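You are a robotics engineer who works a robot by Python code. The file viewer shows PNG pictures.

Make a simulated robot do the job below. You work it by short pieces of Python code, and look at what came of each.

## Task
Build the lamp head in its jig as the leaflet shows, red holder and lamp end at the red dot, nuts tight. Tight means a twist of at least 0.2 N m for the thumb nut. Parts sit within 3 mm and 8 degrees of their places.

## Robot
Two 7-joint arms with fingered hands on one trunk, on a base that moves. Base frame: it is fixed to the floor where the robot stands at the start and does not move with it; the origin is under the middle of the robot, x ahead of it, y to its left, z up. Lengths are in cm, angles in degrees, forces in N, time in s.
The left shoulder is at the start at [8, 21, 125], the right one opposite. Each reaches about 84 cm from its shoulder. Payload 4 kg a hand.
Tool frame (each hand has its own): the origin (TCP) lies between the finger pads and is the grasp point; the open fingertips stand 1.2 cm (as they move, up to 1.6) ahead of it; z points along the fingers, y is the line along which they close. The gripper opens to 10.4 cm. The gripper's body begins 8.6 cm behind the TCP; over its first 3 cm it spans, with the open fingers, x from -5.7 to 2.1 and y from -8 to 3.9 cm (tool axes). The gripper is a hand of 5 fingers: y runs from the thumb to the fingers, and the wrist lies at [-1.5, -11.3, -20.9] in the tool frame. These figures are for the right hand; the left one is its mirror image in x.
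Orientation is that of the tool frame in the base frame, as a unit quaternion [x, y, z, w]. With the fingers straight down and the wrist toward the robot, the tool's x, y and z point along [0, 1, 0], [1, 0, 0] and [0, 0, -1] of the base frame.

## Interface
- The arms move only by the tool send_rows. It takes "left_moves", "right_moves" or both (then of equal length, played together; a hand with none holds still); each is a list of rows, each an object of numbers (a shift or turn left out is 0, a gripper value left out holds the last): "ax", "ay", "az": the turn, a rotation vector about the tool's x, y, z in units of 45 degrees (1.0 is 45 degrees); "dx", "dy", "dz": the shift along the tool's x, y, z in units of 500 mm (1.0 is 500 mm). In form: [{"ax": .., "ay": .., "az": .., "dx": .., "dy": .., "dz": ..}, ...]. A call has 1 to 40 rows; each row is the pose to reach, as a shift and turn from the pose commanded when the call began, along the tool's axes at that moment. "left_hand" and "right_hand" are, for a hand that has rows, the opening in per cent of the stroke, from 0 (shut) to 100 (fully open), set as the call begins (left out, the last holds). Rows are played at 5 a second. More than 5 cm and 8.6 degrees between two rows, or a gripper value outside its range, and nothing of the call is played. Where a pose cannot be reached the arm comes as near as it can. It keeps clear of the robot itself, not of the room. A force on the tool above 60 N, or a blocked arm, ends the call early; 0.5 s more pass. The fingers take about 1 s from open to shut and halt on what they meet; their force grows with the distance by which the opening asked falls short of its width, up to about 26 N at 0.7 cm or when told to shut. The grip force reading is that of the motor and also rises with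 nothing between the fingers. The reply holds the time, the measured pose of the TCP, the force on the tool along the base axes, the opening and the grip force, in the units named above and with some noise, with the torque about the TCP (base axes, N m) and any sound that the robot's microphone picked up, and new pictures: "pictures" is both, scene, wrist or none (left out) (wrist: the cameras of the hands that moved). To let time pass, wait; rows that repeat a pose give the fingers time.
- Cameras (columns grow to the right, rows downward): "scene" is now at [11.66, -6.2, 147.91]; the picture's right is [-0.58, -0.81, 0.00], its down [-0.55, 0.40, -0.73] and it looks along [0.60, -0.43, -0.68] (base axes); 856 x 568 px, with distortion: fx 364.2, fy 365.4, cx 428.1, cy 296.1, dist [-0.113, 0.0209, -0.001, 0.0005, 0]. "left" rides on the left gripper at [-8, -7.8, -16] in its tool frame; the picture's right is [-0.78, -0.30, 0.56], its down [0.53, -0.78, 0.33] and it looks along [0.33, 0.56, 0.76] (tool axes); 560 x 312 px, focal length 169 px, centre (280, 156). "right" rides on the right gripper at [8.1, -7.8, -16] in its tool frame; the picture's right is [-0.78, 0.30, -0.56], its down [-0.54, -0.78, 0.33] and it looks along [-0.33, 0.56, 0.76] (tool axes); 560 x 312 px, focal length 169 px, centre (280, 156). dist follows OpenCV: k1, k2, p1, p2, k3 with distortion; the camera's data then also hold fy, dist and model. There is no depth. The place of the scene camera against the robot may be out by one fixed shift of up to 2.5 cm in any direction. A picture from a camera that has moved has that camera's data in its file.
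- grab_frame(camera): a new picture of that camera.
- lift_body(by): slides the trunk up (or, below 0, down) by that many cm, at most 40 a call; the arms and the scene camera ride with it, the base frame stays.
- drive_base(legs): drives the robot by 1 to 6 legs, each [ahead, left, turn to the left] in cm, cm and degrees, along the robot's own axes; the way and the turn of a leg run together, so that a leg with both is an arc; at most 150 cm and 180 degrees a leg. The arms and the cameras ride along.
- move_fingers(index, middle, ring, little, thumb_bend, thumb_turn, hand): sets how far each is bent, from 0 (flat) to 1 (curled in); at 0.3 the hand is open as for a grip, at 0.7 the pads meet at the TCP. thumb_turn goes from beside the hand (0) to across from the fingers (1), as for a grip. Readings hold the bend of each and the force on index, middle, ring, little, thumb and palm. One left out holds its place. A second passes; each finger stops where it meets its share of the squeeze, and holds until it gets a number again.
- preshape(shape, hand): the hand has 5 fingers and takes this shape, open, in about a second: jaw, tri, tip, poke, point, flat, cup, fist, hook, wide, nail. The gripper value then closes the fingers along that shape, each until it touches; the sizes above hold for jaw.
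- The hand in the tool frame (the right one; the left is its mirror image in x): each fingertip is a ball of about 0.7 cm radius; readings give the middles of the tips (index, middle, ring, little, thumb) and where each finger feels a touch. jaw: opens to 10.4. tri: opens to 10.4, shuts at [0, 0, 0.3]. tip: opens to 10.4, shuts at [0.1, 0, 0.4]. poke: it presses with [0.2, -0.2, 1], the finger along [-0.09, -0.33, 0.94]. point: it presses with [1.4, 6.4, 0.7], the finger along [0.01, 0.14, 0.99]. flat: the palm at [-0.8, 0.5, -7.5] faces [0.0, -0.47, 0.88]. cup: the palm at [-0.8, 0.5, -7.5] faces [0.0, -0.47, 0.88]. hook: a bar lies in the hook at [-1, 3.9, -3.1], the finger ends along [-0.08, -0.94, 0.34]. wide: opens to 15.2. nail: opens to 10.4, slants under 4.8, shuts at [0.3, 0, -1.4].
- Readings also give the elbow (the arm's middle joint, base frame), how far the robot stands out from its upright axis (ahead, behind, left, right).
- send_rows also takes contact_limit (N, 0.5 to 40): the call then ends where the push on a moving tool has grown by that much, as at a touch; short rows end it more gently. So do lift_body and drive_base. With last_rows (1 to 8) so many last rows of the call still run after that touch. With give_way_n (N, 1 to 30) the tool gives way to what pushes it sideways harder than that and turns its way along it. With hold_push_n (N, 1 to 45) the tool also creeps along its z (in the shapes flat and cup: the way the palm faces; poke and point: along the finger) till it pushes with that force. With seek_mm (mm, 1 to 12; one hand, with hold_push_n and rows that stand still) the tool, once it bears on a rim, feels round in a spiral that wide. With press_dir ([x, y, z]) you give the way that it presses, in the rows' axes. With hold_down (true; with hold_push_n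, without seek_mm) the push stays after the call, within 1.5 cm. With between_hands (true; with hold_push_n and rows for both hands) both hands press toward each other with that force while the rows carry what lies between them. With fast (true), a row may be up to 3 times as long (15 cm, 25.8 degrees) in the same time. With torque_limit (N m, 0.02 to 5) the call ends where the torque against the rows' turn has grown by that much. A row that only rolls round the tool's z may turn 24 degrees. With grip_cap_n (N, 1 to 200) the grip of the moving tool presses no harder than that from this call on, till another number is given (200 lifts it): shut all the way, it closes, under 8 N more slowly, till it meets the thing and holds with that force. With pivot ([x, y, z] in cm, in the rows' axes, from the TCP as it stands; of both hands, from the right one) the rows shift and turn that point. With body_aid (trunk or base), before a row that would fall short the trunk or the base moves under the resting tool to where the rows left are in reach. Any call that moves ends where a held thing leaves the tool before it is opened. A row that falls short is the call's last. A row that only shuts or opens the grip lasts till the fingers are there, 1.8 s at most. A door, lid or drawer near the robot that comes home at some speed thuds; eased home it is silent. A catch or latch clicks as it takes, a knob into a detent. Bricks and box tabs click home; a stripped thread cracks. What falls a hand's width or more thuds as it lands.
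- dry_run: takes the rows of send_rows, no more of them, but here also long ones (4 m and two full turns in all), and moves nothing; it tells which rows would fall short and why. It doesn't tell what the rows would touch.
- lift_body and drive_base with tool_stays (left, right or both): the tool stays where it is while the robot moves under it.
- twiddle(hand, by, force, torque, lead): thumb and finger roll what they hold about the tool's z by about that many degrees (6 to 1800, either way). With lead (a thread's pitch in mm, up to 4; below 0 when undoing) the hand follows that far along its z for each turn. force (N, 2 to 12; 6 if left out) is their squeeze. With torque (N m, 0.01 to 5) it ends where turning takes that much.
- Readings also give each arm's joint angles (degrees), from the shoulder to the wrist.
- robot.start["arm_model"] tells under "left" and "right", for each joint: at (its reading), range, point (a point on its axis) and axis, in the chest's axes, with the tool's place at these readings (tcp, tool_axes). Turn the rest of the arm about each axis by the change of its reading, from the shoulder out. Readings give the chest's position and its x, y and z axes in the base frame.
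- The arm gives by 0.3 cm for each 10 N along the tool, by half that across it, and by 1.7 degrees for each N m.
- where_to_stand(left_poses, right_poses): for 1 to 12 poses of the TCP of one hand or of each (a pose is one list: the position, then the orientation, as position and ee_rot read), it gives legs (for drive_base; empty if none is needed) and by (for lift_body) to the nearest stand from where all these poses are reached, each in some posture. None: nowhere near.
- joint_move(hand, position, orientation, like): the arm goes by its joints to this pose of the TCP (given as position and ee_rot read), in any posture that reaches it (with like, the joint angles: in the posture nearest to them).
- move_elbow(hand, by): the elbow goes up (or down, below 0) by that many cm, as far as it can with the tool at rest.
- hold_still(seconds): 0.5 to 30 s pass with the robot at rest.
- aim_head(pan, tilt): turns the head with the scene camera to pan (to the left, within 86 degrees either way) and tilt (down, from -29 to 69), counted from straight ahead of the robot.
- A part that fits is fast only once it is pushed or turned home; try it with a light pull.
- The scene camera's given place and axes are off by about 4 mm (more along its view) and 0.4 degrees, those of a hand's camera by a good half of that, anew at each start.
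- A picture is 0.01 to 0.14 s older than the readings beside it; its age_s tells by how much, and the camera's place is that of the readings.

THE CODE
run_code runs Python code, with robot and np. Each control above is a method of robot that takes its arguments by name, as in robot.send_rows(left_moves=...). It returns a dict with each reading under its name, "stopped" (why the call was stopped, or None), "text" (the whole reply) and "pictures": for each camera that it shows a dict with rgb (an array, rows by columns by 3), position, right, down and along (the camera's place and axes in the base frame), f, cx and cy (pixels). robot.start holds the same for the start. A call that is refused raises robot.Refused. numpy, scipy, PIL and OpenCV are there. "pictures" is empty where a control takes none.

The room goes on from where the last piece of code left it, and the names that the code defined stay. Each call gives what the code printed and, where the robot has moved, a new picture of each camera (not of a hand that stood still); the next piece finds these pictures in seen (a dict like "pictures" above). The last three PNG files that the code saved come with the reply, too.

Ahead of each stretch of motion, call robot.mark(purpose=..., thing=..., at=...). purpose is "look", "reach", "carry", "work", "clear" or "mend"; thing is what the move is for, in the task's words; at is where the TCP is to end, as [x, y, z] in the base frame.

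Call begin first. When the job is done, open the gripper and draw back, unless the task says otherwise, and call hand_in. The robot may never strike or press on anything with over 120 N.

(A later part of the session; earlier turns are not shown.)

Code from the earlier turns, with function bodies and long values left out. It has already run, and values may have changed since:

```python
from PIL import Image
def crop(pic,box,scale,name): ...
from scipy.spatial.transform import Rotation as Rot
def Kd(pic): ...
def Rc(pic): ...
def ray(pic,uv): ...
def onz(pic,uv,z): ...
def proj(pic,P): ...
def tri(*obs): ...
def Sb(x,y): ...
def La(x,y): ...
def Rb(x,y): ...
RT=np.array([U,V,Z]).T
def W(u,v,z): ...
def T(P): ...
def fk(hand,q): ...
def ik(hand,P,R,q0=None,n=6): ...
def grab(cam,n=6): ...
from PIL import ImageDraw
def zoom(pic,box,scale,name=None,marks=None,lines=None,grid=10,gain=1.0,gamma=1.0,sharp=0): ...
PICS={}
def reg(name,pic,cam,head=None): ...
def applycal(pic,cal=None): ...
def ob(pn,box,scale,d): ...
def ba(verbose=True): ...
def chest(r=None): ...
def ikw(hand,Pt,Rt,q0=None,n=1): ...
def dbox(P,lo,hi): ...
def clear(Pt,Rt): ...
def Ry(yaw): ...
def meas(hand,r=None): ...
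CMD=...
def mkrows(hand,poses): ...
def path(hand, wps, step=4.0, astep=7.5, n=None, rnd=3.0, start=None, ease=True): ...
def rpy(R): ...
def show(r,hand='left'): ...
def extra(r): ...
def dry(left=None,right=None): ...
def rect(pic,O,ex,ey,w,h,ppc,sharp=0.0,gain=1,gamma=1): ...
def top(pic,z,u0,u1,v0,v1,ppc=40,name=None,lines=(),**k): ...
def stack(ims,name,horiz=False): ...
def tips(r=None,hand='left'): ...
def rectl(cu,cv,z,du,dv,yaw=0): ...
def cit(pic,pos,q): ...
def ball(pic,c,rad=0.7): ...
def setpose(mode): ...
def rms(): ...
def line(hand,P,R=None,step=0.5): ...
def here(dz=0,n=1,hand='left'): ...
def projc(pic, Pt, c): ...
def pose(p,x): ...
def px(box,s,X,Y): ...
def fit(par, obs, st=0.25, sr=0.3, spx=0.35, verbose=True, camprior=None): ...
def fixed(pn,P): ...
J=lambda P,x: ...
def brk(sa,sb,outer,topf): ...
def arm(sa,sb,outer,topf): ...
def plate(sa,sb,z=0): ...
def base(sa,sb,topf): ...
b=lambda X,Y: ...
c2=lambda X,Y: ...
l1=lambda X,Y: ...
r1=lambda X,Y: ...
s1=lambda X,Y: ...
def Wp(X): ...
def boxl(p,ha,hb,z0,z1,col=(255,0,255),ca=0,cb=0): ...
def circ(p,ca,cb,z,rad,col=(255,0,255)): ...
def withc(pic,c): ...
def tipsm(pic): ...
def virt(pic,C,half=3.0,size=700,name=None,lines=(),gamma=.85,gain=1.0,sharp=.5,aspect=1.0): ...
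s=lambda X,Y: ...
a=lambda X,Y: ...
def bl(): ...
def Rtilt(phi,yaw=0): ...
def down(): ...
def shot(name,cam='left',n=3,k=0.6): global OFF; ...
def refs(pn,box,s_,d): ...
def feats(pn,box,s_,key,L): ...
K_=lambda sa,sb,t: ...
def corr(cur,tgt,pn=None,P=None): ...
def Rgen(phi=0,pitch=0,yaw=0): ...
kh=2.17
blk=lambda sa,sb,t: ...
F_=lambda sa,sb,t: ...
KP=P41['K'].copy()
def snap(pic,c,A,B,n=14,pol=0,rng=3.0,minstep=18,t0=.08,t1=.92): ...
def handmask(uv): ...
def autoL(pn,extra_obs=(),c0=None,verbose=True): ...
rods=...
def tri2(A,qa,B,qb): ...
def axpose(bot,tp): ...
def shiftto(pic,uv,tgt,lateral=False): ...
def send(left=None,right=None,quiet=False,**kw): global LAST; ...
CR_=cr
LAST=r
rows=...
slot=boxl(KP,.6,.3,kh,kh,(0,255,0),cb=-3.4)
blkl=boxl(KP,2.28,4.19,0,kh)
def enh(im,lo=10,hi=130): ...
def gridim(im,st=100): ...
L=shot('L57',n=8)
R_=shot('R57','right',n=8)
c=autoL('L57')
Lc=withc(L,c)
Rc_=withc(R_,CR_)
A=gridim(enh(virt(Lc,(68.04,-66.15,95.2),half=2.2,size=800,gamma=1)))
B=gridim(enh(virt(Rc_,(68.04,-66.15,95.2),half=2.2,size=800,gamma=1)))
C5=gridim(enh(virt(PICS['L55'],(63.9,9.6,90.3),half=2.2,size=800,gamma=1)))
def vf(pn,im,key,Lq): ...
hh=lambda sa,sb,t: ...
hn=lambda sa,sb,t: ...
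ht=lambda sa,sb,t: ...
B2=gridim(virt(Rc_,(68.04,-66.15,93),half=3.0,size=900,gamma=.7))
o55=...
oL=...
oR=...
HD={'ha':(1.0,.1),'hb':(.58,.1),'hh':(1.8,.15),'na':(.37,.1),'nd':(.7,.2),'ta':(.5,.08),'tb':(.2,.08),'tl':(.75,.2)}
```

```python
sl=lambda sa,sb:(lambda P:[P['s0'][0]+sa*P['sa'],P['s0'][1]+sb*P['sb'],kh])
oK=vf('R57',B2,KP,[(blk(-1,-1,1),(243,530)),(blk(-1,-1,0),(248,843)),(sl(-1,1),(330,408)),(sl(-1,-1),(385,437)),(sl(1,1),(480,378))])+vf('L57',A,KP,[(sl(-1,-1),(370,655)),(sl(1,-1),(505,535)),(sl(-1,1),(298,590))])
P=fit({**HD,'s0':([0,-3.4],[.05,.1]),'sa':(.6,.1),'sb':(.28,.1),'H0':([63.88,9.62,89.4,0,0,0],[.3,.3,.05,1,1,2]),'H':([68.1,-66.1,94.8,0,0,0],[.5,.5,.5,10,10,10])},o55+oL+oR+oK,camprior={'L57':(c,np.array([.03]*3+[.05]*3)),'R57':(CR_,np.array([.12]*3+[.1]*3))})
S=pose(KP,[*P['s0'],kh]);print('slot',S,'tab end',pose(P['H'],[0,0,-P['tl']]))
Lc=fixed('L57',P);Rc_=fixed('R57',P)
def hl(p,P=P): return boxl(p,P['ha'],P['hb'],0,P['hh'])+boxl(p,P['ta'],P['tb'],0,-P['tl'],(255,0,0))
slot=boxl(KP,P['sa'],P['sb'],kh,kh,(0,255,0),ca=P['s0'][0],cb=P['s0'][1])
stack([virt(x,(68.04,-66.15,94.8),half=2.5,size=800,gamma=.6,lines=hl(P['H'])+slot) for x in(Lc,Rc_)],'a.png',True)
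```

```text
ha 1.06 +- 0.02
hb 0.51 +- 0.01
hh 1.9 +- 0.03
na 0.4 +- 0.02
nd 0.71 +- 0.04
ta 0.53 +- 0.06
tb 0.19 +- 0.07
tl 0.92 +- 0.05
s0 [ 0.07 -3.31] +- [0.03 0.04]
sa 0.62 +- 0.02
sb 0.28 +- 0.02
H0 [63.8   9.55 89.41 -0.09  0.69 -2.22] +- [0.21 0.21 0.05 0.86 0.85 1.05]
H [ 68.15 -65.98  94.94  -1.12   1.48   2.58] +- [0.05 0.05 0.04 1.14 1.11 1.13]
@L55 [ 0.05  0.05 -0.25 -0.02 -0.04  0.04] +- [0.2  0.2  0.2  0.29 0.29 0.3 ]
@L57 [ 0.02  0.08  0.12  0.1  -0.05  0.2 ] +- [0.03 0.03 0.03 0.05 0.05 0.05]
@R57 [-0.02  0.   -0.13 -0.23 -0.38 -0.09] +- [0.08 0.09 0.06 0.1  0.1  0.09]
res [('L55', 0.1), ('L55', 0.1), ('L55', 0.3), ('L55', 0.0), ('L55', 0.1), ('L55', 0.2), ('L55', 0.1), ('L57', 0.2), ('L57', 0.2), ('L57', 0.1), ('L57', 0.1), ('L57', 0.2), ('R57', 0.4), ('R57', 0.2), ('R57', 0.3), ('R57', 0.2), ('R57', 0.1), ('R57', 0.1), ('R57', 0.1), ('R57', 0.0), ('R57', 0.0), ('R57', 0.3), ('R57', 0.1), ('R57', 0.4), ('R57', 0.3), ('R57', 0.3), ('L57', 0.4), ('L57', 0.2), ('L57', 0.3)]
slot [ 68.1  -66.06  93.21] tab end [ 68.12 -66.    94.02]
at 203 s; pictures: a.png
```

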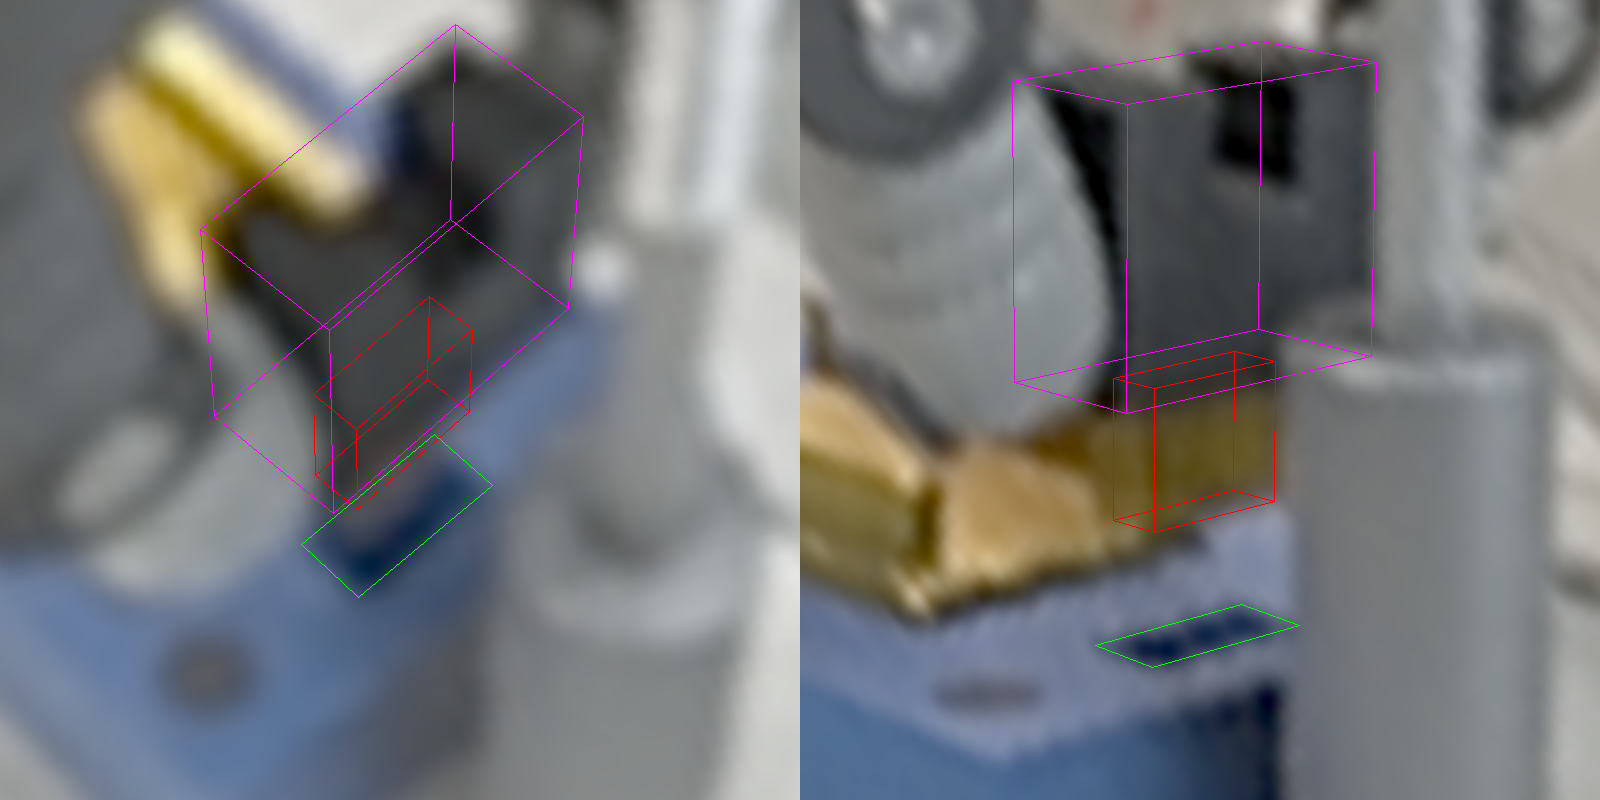

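```python
PH=P
tg=np.r_[S[0],S[1]-0.02,P['H'][2],P['H'][3]*.3,P['H'][4]*.3,0.3]
Pn,Rn=corr(P['H'],tg,'L57',P);print(Pn,rpy(Rn))
rows=[(Pn+[0,0,-dz],Rn) for dz in(0.3,0.6,0.8,1.0,1.25,1.5,1.75,1.95)]
r=send(left=rows,contact_limit=2.5)
print(CMD['left'][0],'descended',Pn[2]-CMD['left'][0][2])
L=shot('L58',n=6);R_=shot('R58','right',n=6)
c=autoL('L58');Lc=withc(L,c);Rc_=withc(R_,PH['@R57'])
HT=np.r_[S,0,0,0]
stack([virt(x,(68.04,-66.15,94),half=2.5,size=800,gamma=.6,lines=hl(HT)+slot) for x in(Lc,Rc_)],'a.png',True)
```

```text
[ 68.08 -66.26  96.2 ] [ 0.78 -1.04 -2.28]
left t 205.0 stop: stopped in row 8 (left hand): the force on the tool changed by as much as was asked; the commanded pose now lies on the row's line, as far along as the tool got | P [ 68.29 -66.23  94.48] rot [ 0.93 -1.07 -2.32] dCmd [ 0.21  0.04 -0.15] F [ 0.09  0.03 -0.2 ] Tq [-0.05 -0.01  0.01] w 1.82 gf 7.3 ff [6.8, 0.0, 0.0, 0.1, 6.8, 0.0]
   > left_touch: [[-0.12, 0.9, 0.41], -, -, -, [0.07, -1.29, 0.31]]
   > left joints allow a turn about the tool's z of: [120.0, -30.0]
   > stopped in row 8 (left hand): the force on the tool changed by as much as was asked; the commanded pose now lies on the row's line, as far along as the tool got
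[ 68.08 -66.26  94.63] descended 1.5711391980709521
L58 cmd [ 68.08 -66.26  94.63] reading-cmd [ 0.21  0.04 -0.15] cam-cmd [ 0.22 -0.06 -0.08] OFF [ 0.16 -0.   -0.13]
L58 corr [-0.06  0.03  0.17  0.02 -0.11  0.17] [(4, 0.11, 0.11), (14, -0.02, 0.05), (12, 0.01, 0.05), (3, -0.03, 0.03)]
at 205 s; pictures: scene, left, a.png
```

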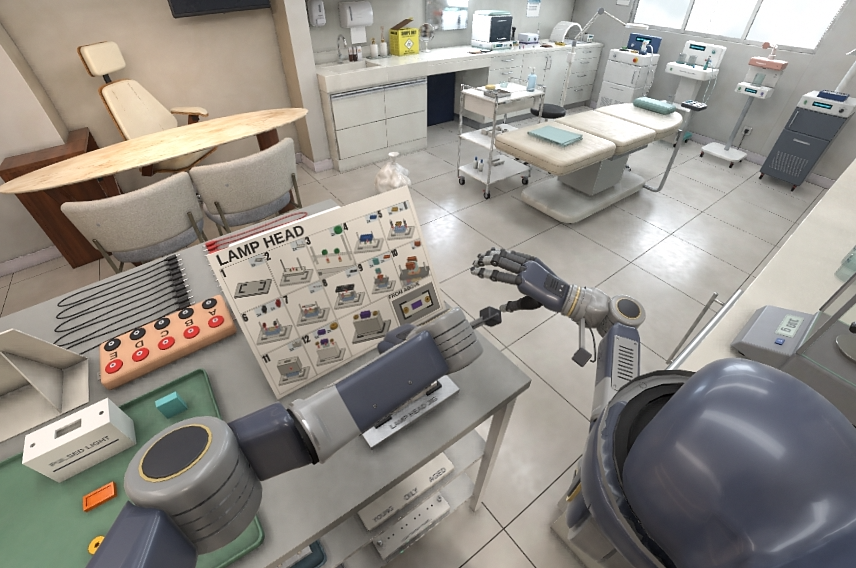

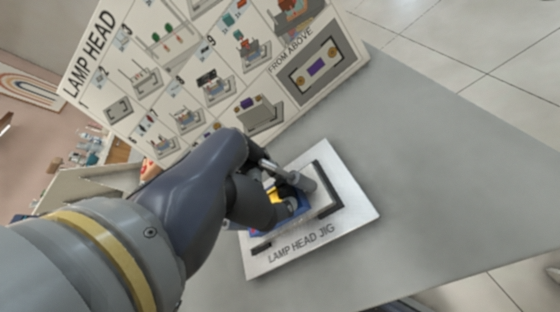

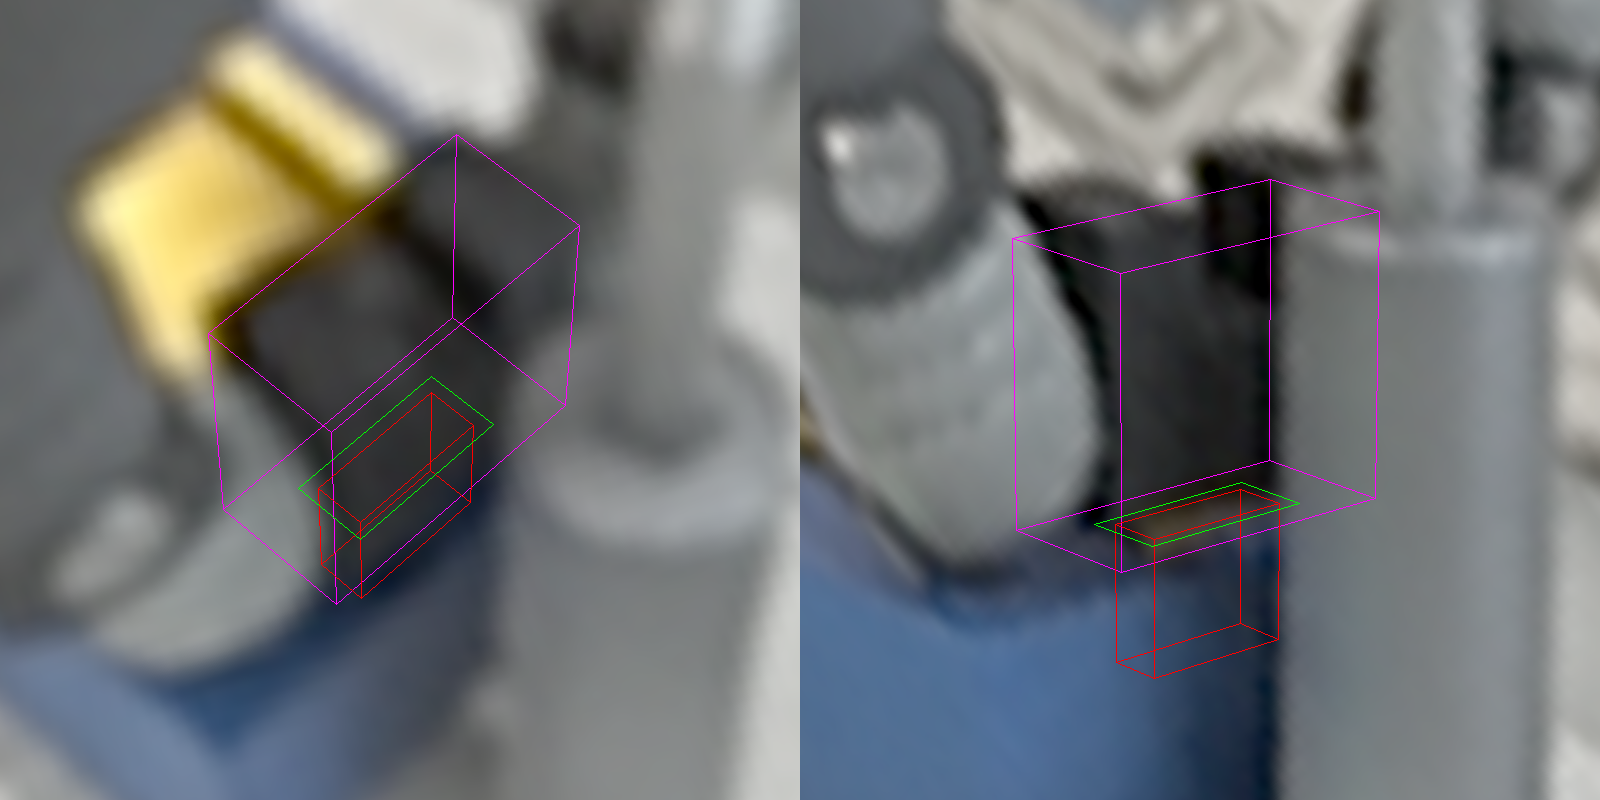

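```python
A=gridim(enh(virt(Lc,(68.04,-66.15,94.2),half=2.2,size=800,gamma=1),10,110));B=gridim(enh(virt(Rc_,(68.04,-66.15,94.2),half=2.2,size=800,gamma=1),10,110))
A.save('a.png');B.save('b.png');print(tips())
virt(Rc_,(68.04,-65,94.2),half=5,size=900,name='c.png',lines=blkl+rods)
```

```text
[[ 69.77 -66.39  94.15]
 [ 67.89 -65.52 100.4 ]
 [ 67.83 -63.86 100.99]
 [ 67.8  -62.63 101.65]
 [ 66.5  -66.12  94.14]]
at 205 s; pictures: a.png, b.png, c.png
```

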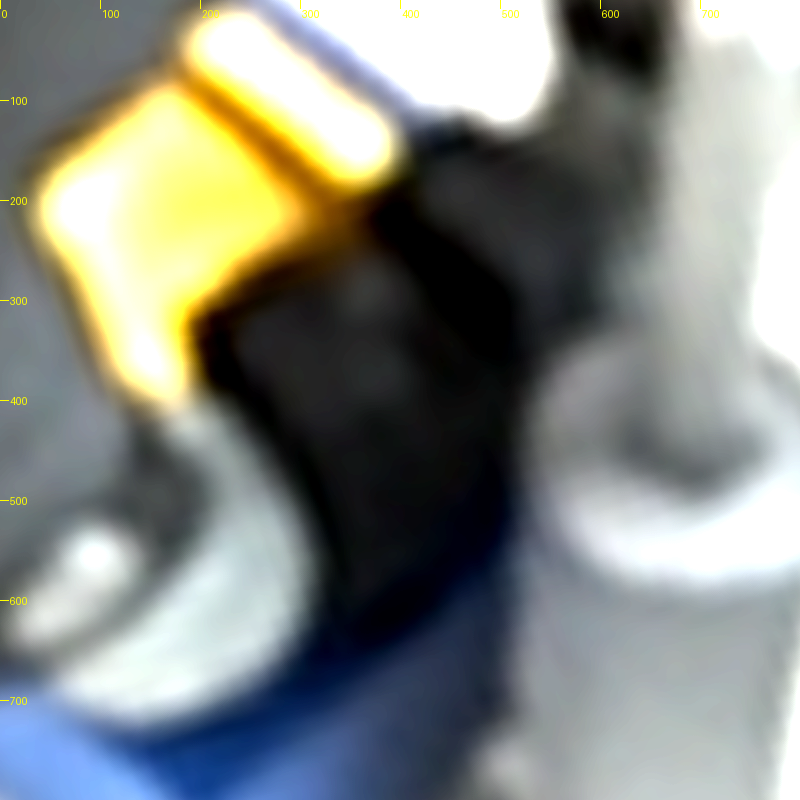

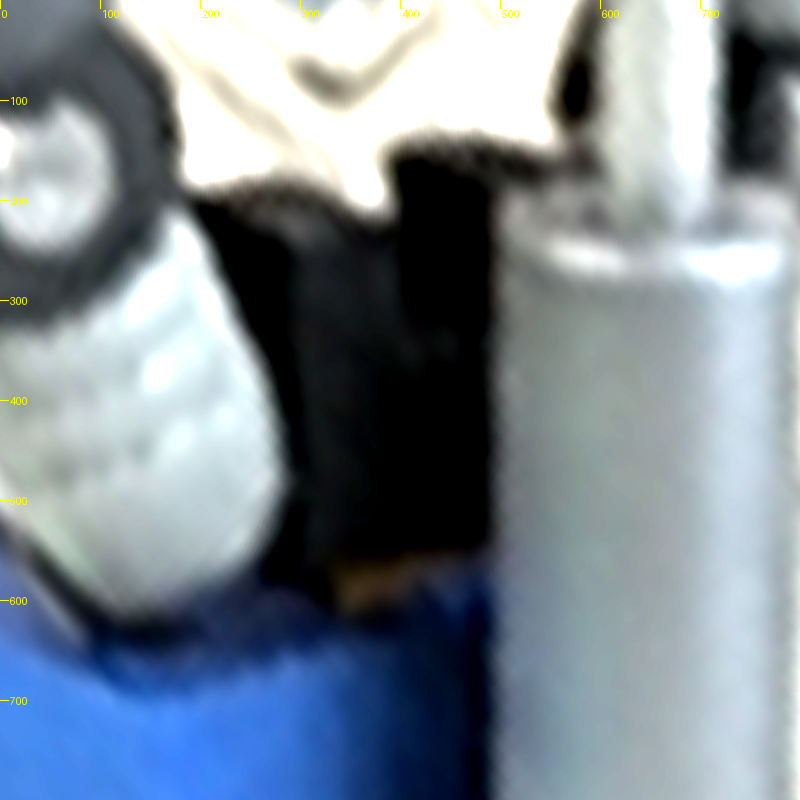

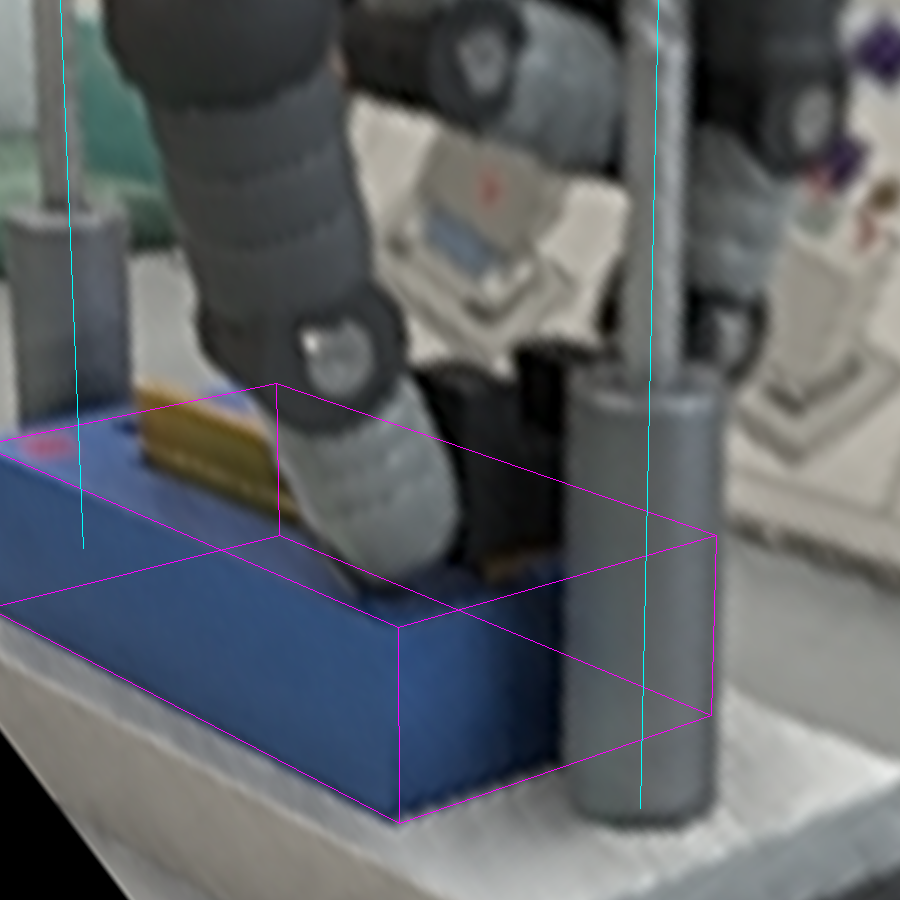

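```python
robot.mark(purpose='work',thing='black holder',at=[float(x) for x in W(68.1,-66.15,94.1)])
r=send(left=line('left',CMD['left'][0]+[0,0,-0.5],step=0.17),contact_limit=7)
print(CMD['left'][0])
L=shot('L59',n=6);R_=shot('R59','right',n=6)
c=autoL('L59');Lc=withc(L,c);Rc_=withc(R_,PH['@R57'])
stack([enh(virt(x,(68.04,-66.15,94),half=2.5,size=800,gamma=1,lines=hl(HT)+slot),5,150) for x in(Lc,Rc_)],'a.png',True)
```

```text
left t 206.4 stop: stopped in row 3 (left hand): the force on the tool changed by as much as was asked; the commanded pose now lies on the row's line, as far along as the tool got | P [ 68.25 -66.2   94.46] rot [ 0.93 -1.07 -2.32] dCmd [ 0.17  0.07 -0.13] F [ 0.85 -0.01  0.2 ] Tq [-0.03  0.03  0.02] w 1.83 gf 6.5 ff [6.9, 0.0, 0.1, 0.0, 7.1, 0.0]
   > left_touch: [[-0.05, 0.97, 0.39], -, -, -, [-0.04, -1.3, 0.27]]
   > left joints allow a turn about the tool's z of: [120.0, -30.0]
   > stopped in row 3 (left hand): the force on the tool changed by as much as was asked; the commanded pose now lies on the row's line, as far along as the tool got
[ 68.08 -66.26  94.59]
L59 cmd [ 68.08 -66.26  94.59] reading-cmd [ 0.17  0.07 -0.13] cam-cmd [ 0.18 -0.05 -0.05] OFF [ 0.17  0.01 -0.1 ]
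L59 corr [-0.08  0.06  0.18  0.03 -0.08  0.19] [(4, 0.09, 0.09), (14, -0.01, 0.01), (12, -0.02, 0.06), (3, -0.06, 0.06)]
at 206 s; pictures: scene, a.png
```

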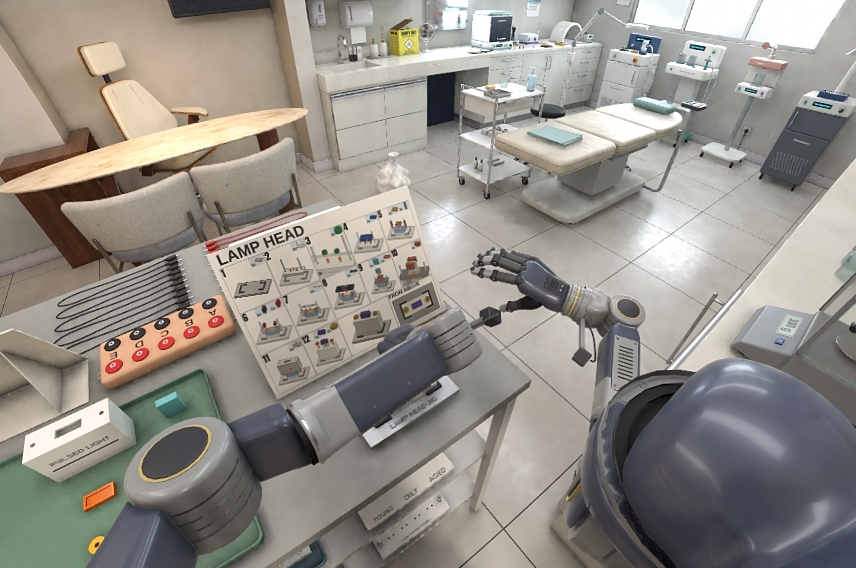

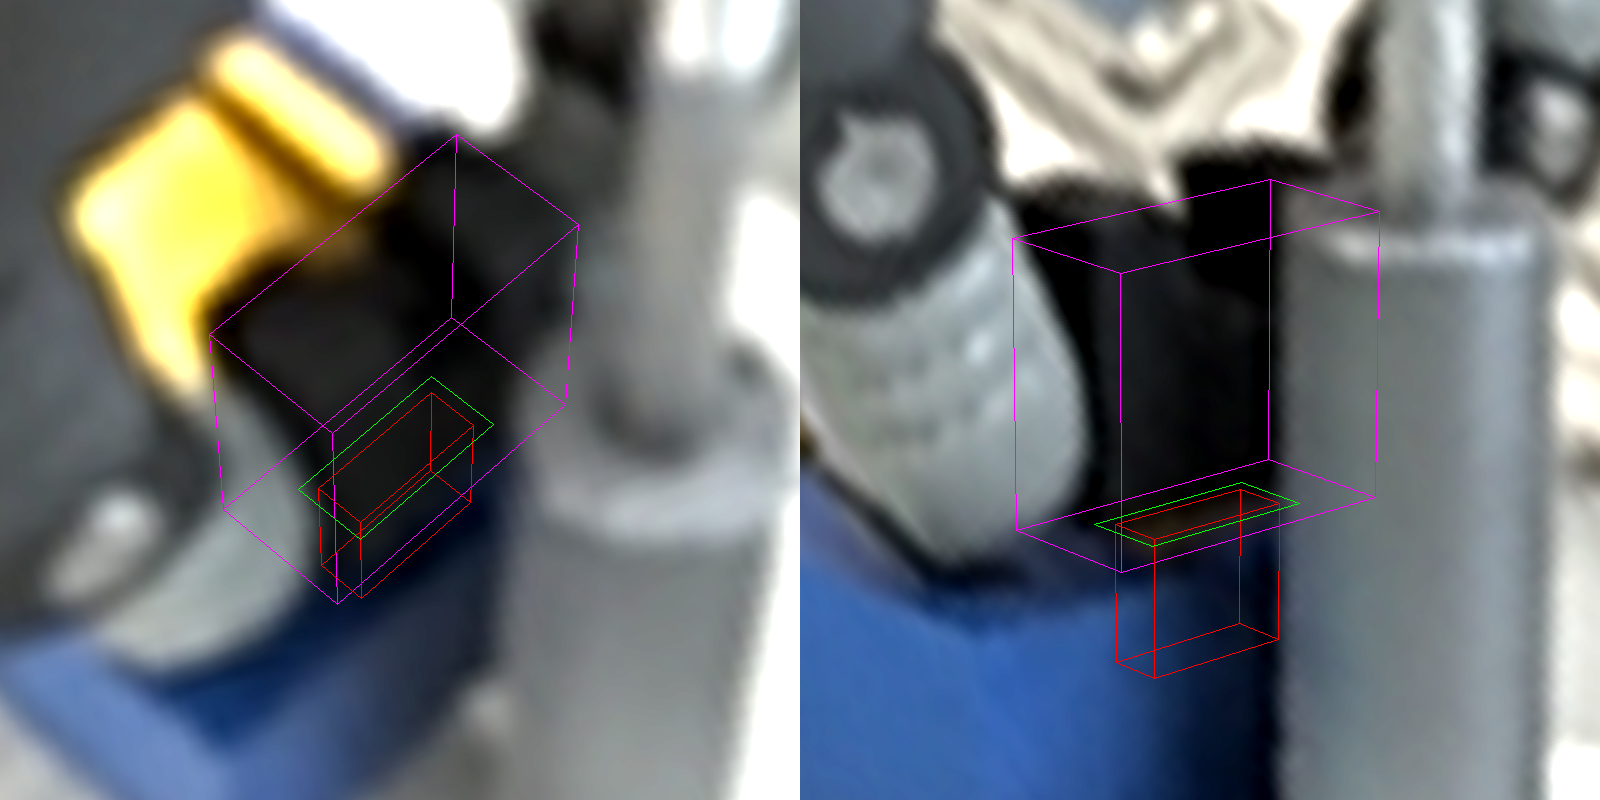

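```python
robot.mark(purpose='clear',thing='black holder',at=[float(x) for x in W(68.1,-66.2,97)])
P0=CMD['left'][0].copy();R0=CMD['left'][1]
r=send(left=[(P0+[0,0,dz],R0) for dz in(0.03,0.06,0.1,0.5,1.3,2.2,2.6)],left_hand=32)
L=shot('L60',n=6);R_=shot('R60','right',n=6)
c=autoL('L60');Lc=withc(L,c);Rc_=withc(R_,PH['@R57'])
stack([enh(virt(x,(68.04,-66.15,94),half=2.5,size=800,gamma=1,lines=hl(HT)+slot),5,150) for x in(Lc,Rc_)],'a.png',True)
```

```text
left t 209.0 stop: None | P [ 68.32 -66.17  97.08] rot [ 0.93 -1.07 -2.32] dCmd [ 0.23  0.09 -0.11] F [-0.05  0.73 -0.2 ] Tq [ 0.02 -0.   -0.03] w 3.49 gf 0.1 ff [0.1, 0.1, 0.0, 0.0, 0.0, 0.0]
   > left joints allow a turn about the tool's z of: [120.0, -30.0]
L60 cmd [ 68.08 -66.26  97.19] reading-cmd [ 0.23  0.09 -0.11] cam-cmd [ 0.12 -0.09 -0.17] OFF [ 0.17  0.   -0.12]
L60 corr [-0.09  0.12  0.18  0.08 -0.07  0.19] [(5, 0.01, 0.01), (14, 0.0, 0.05), (12, 0.02, 0.1), (3, -0.02, 0.02)]
at 209 s; pictures: scene, left, a.png
```

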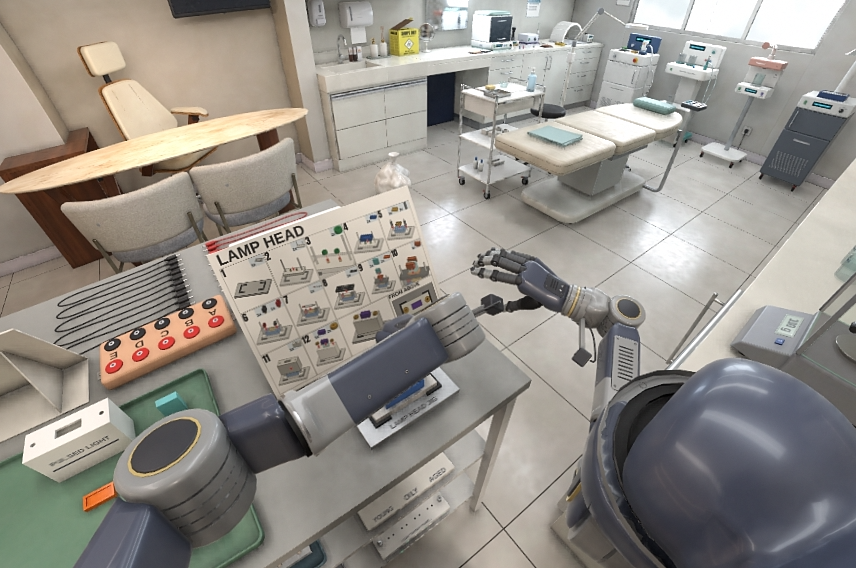

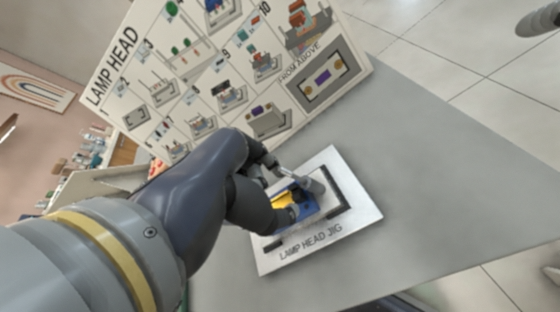

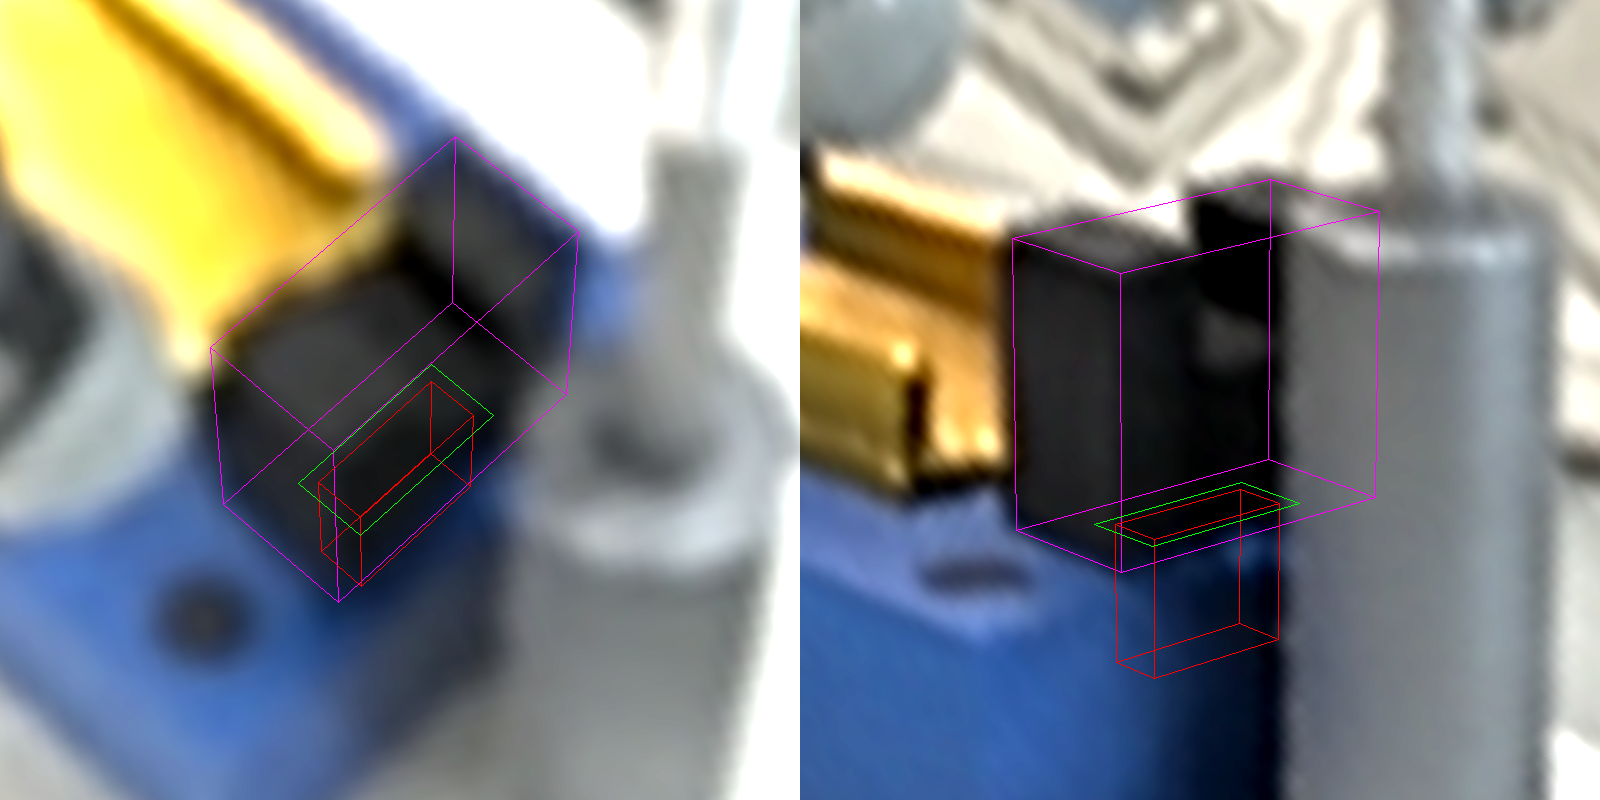

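```python
Rt_=Rtilt(30)
rows=path('left',[((68.1,-66.2,104.5),Ry(0)),((66,-40,104.5),None),((64,10,99),Rt_),((64.0,14.5,93.4),None)],step=4.5,rnd=3)
print(len(rows),robot.dry_run(left_moves=mkrows('left',rows))['text'][:400])
for Pt in[(64,14.5,90.9),(68.1,-59.4,94.6),(68.1,-59.4,105)]:
    q,e,J=ikw('left',np.array(Pt),Rt_);print(np.round(q),e,np.round(J[3]))
print(T(PICS['R60']['position']),meas('right')[0])
print(robot.where_to_stand(left_poses=[[*map(float,W(*Pt)),*map(float,Rot.from_matrix(RT@Rt_).as_quat())] for Pt in[(64,14.5,90.9),(68.1,-59.4,94.6),(68.1,-59.4,105)]])['text'])
```

```text
22 every row is in reach
left fingertips at the last pose, as now bent (base frame): [[67.4, -8.5, 93.0], [64.1, -9.3, 97.8], [64.2, -8.2, 99.4], [64.3, -7.6, 100.5], [62.8, -6.9, 93.1]]
[  95.   84. -120.   97.   25.  -36.   35.] 0.0009318909456603322 [ 27.  11. 124.]
[-48.  76. -84.  27.  35. -97.  67.] 0.000616937274264119 [ 51. -39. 118.]
[ -44.   90.  -98.   35.   53. -103.   66.] 0.0006439833720893277 [ 53. -39. 126.]
[ 49.98 -86.8  102.88] [ 69.41 -85.86 103.29]
legs: [[7.5, -7.5, 0.0]]
by: 0.0
at 209 s; pictures: scene
```

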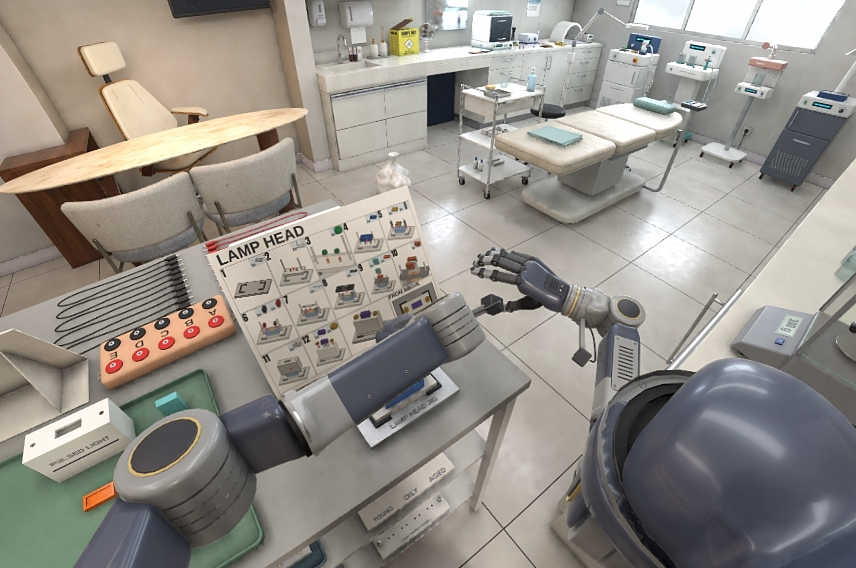

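```python
for phi in(30,25,20):
  for zt in(104.5,):
    Rr=Rtilt(phi)
    rw=path('left',[((68.1,-66.2,104.5),Ry(0)),((66,-40,104.5),Rr),((68.1,-59.4,zt),None),((68.1,-59.4,94.6),None)],step=4.5,rnd=3)
    print(phi,len(rw),robot.dry_run(left_moves=mkrows('left',rw))['text'][:500])
print([(j['at'],j['range']) for j in robot.start['arm_model']['left']['joints']] if 'joints' in robot.start['arm_model']['left'] else robot.start['arm_model']['left'].keys())
print(LAST['left_joints'] if 'left_joints' in LAST else LAST.keys())
```

```text
30 15 every row is in reach
left fingertips at the last pose, as now bent (base frame): [[46.6, -79.5, 94.2], [43.3, -80.3, 99.0], [43.4, -79.2, 100.5], [43.5, -78.6, 101.7], [42.0, -77.9, 94.2]]
25 15 every row is in reach
left fingertips at the last pose, as now bent (base frame): [[46.6, -79.5, 94.1], [43.4, -79.9, 99.1], [43.6, -78.7, 100.5], [43.7, -78.0, 101.6], [41.9, -77.9, 94.2]]
20 15 every row is in reach
left fingertips at the last pose, as now bent (base frame): [[46.6, -79.5, 94.1], [43.6, -79.5, 99.2], [43.7, -78.2, 100.5], [43.9, -77.4, 101.6], [41.9, -77.9, 94.2]]
dict_keys(['at', 'range', 'point', 'axis', 'slides', 'tcp', 'tool_axes'])
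dict_keys(['stopped', 'text', 't', 'left_position', 'left_ee_rot', 'left_ft_force', 'left_ft_torque', 'left_grip_width', 'left_grip_force', 'left_shape', 'left_bend', 'left_finger forces', 'left_fingertips', 'left_joint angles', 'left_elbow', 'right_position', 'right_ee_rot', 'right_ft_force', 'right_ft_torque', 'right_grip_width', 'right_grip_force', 'right_shape', 'right_bend', 'right_finger forces', 'right_fingertips', 'right_joint angles', 'right_elbow', "left joints allow a turn about the tool's z of", 'trunk travel left (down, up)', 'robot x, y, heading', 'stands out', 'chest position', 'chest axes', 'head pan, tilt', 'pictures'])
at 209 s; pictures: scene
```

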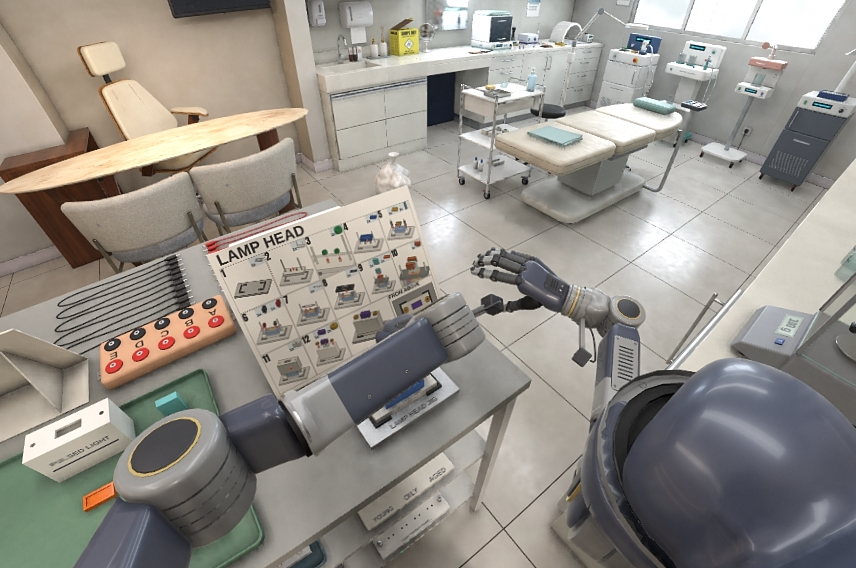

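```python
robot.mark(purpose='reach',thing='red holder',at=[float(x) for x in W(64,14.5,90.9)])
r=send(left=rows)
L=shot('L61',n=6)
H0=np.array([63.85,14.55,89.4,0,0,0])
A=gridim(virt(L,(63.9,14.5,90.8),half=3,size=800,gamma=.8,lines=hl(H0)+[(ball(L,W(*t)),(0,255,255)) for t in tipsm(L)[[0,4]]]));A.save('a.png');print(tipsm(L))
```

```text
left t 213.9 stop: None | P [63.91 14.6  93.33] rot [29.73 -0.24  0.07] dCmd [-0.09  0.1  -0.07] F [0.37 0.45 0.3 ] Tq [0.03 0.04 0.02] w 3.49 gf 0.1 ff [0.1, 0.0, 0.0, 0.1, 0.0, 0.0]
   > left joints allow a turn about the tool's z of: [20.0, -220.0]
L61 cmd [64.  14.5 93.4] reading-cmd [-0.09  0.1  -0.07] cam-cmd [-0.09 -0.06 -0.05] OFF [ 0.01  0.01 -0.09]
[[ 66.44  14.75  93.  ]
 [ 63.6   12.83  97.79]
 [ 63.31  13.91  99.26]
 [ 63.18  14.52 100.46]
 [ 61.56  14.65  93.05]]
at 214 s; pictures: scene, left, a.png
```

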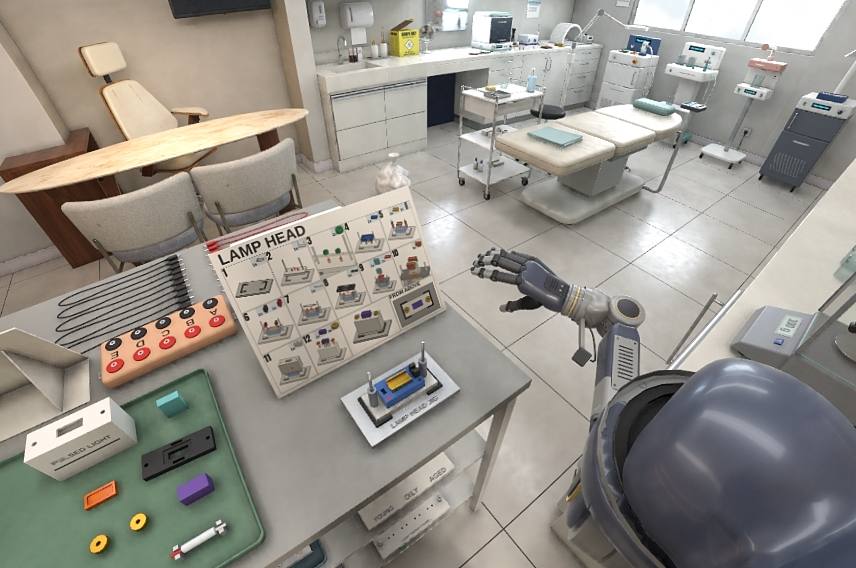

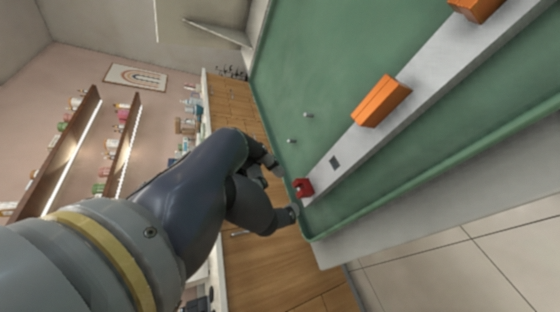

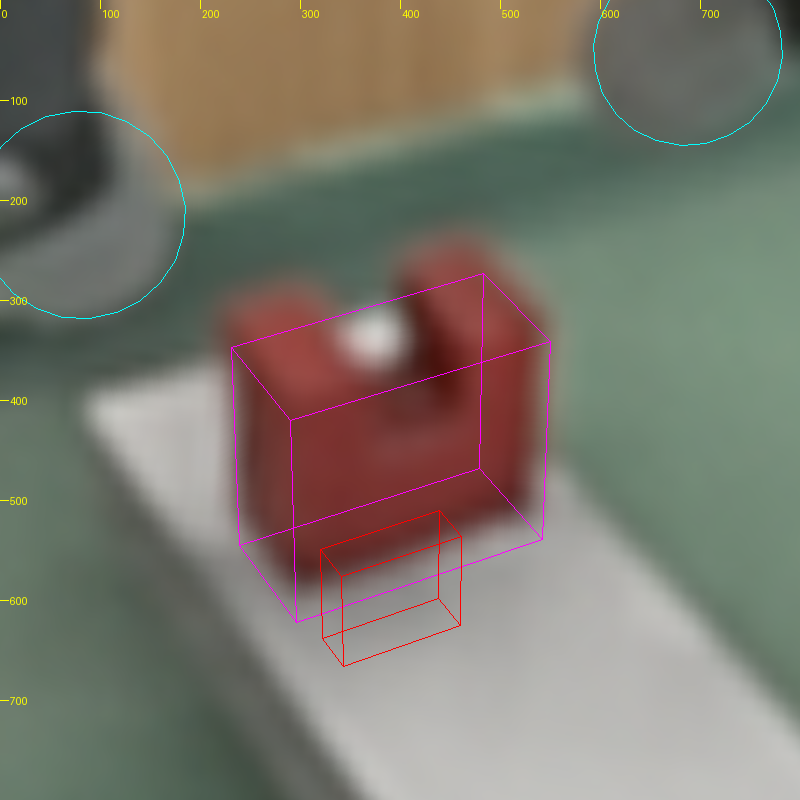

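```python
B=gridim(virt(L,(63.85,9.55,89.4),half=2,size=600,gamma=.8,lines=boxl(np.array([63.85,9.55,89.4,0,0,0]),.62,.28,0,0)))
C6=gridim(virt(PICS['L56'],(63.85,9.55,89.4),half=2,size=600,gamma=.8,lines=boxl(np.array([63.85,9.55,89.4,0,0,0]),.62,.28,0,0)))
stack([B,C6],'a.png',True)
HF={k:(PH[k],.01) for k in('ha','hb','hh','na','nd','ta','tb','tl')}
o61=vf('L61',A,'H0',[(hh(-1,1,1),(213,308)),(hn(-1,1,1),(305,280)),(hn(1,1,1),(388,255)),(hh(1,1,1),(472,228)),(hh(1,-1,1),(548,305)),(hh(1,-1,0),(535,508)),(hh(-1,-1,0),(292,590)),(hh(-1,1,0),(230,515))])
for zz in(89.4,89.55,89.7):
    P=fit({**HF,'H0':([63.85,14.55,zz,0,0,0],[.5,.5,.01,1,1,2])},o61,camprior={'L61':(np.zeros(6),np.ones(6)*.01)},verbose=False);print(P['H0'])
```

```text
[64.   14.99 89.4  -0.46 -0.02  0.74]
[63.91 14.81 89.55 -0.34 -0.04  0.81]
[63.82 14.63 89.7  -0.22 -0.07  0.88]
at 214 s; pictures: a.png
```

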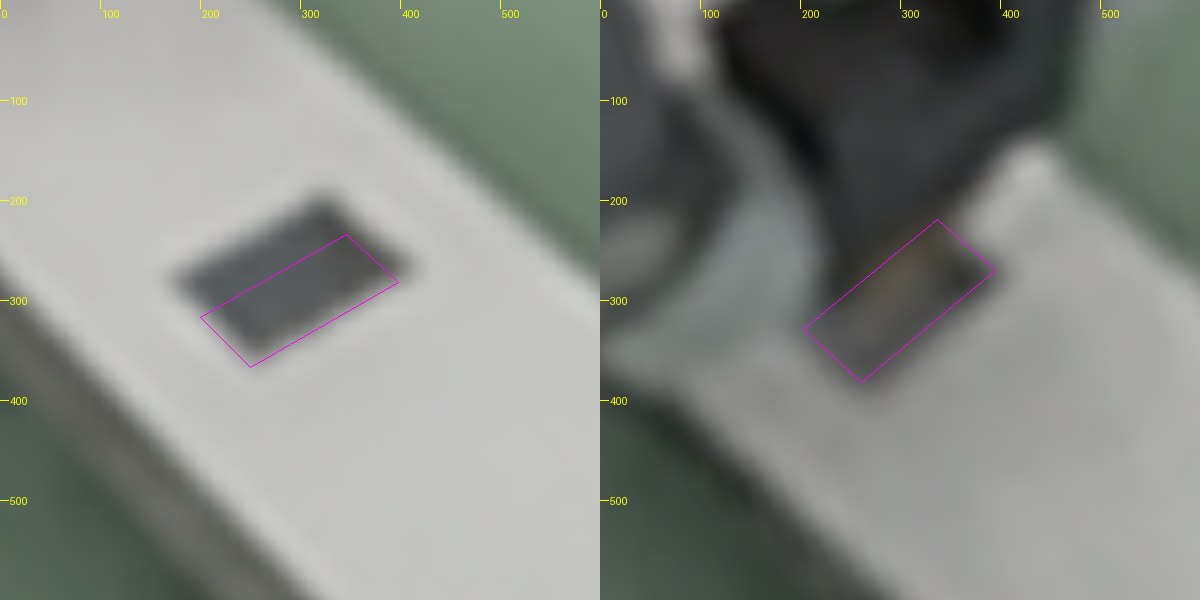

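```python
Q,e=tri((L,B.back(250,372)),(PICS['L56'],C6.back(260,405)));print(T(Q),e)
Q,e=tri((L,B.back(420,265)),(PICS['L56'],C6.back(408,280)));print(T(Q),e)
for zz in(89.4,89.55,89.7):
    o_,v_=ray(L,B.back(290,275));print(T(o_+v_*(zz-o_[2])/v_[2]))
    o_,v_=ray(PICS['L56'],C6.back(295,298));print('   ',T(o_+v_*(zz-o_[2])/v_[2]))
```

```text
[63.    9.   89.76] [0.02, 0.02]
[64.25  8.89 90.03] [0.05, 0.05]
[63.94  9.77 89.4 ]
    [63.84  9.58 89.4 ]
[63.85  9.66 89.55]
    [63.78  9.52 89.55]
[63.77  9.55 89.7 ]
    [63.71  9.46 89.7 ]
at 214 s; pictures: none, as the robot has not moved
```

```python
r=send(left=line('left',(63.87,14.38,91.25),step=0.8),contact_limit=3)
if not r['stopped']:
    r=send(left=here(0,4),left_hand=0,grip_cap_n=7)
    print(tips())
    if not r['stopped']:
        robot.mark(purpose='carry',thing='red holder',at=[float(x) for x in W(68.1,-59.5,94.7)])
        r=send(left=line('left',CMD['left'][0]+[0,0,1.8],step=0.6),contact_limit=8)
    L=shot('L62',n=6);A=gridim(virt(L,(63.85,14.6,91.8),half=3,size=800,gamma=.8,lines=hl(np.array([63.82,14.6,91.5,0,0,0]))));A.save('a.png')
```

```text
left t 215.9 stop: None | P [63.87 14.48 91.27] rot [29.94 -0.38  0.14] dCmd [-0.    0.1   0.02] F [ 0.38 -0.18  0.1 ] Tq [-0.01  0.03 -0.01] w 3.49 gf 0.1 ff [0.0, 0.1, 0.1, 0.0, 0.1, 0.0]
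   > left joints allow a turn about the tool's z of: [20.0, -210.0]
left t 218.0 stop: None | P [63.89 14.47 91.3 ] rot [29.94 -0.38  0.14] dCmd [0.02 0.09 0.05] F [-0.11  0.6  -0.1 ] Tq [-0.01  0.03  0.02] w 1.91 gf 7.2 ff [6.6, 0.0, 0.0, 0.0, 6.1, 0.0]
   > left_mean force: [0.15, -0.08, 0.21]
   > left_touch: [[-0.12, 0.98, 0.42], -, -, -, [-0.02, -1.32, 0.27]]
   > right_mean force: [-0.16, 0.11, -0.09]
   > left joints allow a turn about the tool's z of: [20.0, -210.0]
[[65.28 14.68 90.88]
 [63.54 12.39 96.69]
 [63.28 13.5  98.07]
 [63.26 14.17 99.12]
 [62.09 14.71 91.06]]
left t 219.2 stop: None | P [63.87 14.45 93.06] rot [29.94 -0.38  0.14] dCmd [-0.    0.07  0.01] F [0.46 0.48 0.  ] Tq [-0.01 -0.    0.01] w 1.91 gf 7.3 ff [6.2, 0.0, 0.0, 0.1, 6.2, 0.0]
   > left_touch: [[-0.04, 0.94, 0.4], -, -, -, [-0.05, -1.31, 0.2]]
   > left joints allow a turn about the tool's z of: [20.0, -220.0]
L62 cmd [63.87 14.38 93.05] reading-cmd [-0.    0.07  0.01] cam-cmd [-0.2  -0.04  0.11] OFF [-0.05  0.01  0.  ]
at 219 s; pictures: scene, left, a.png
```

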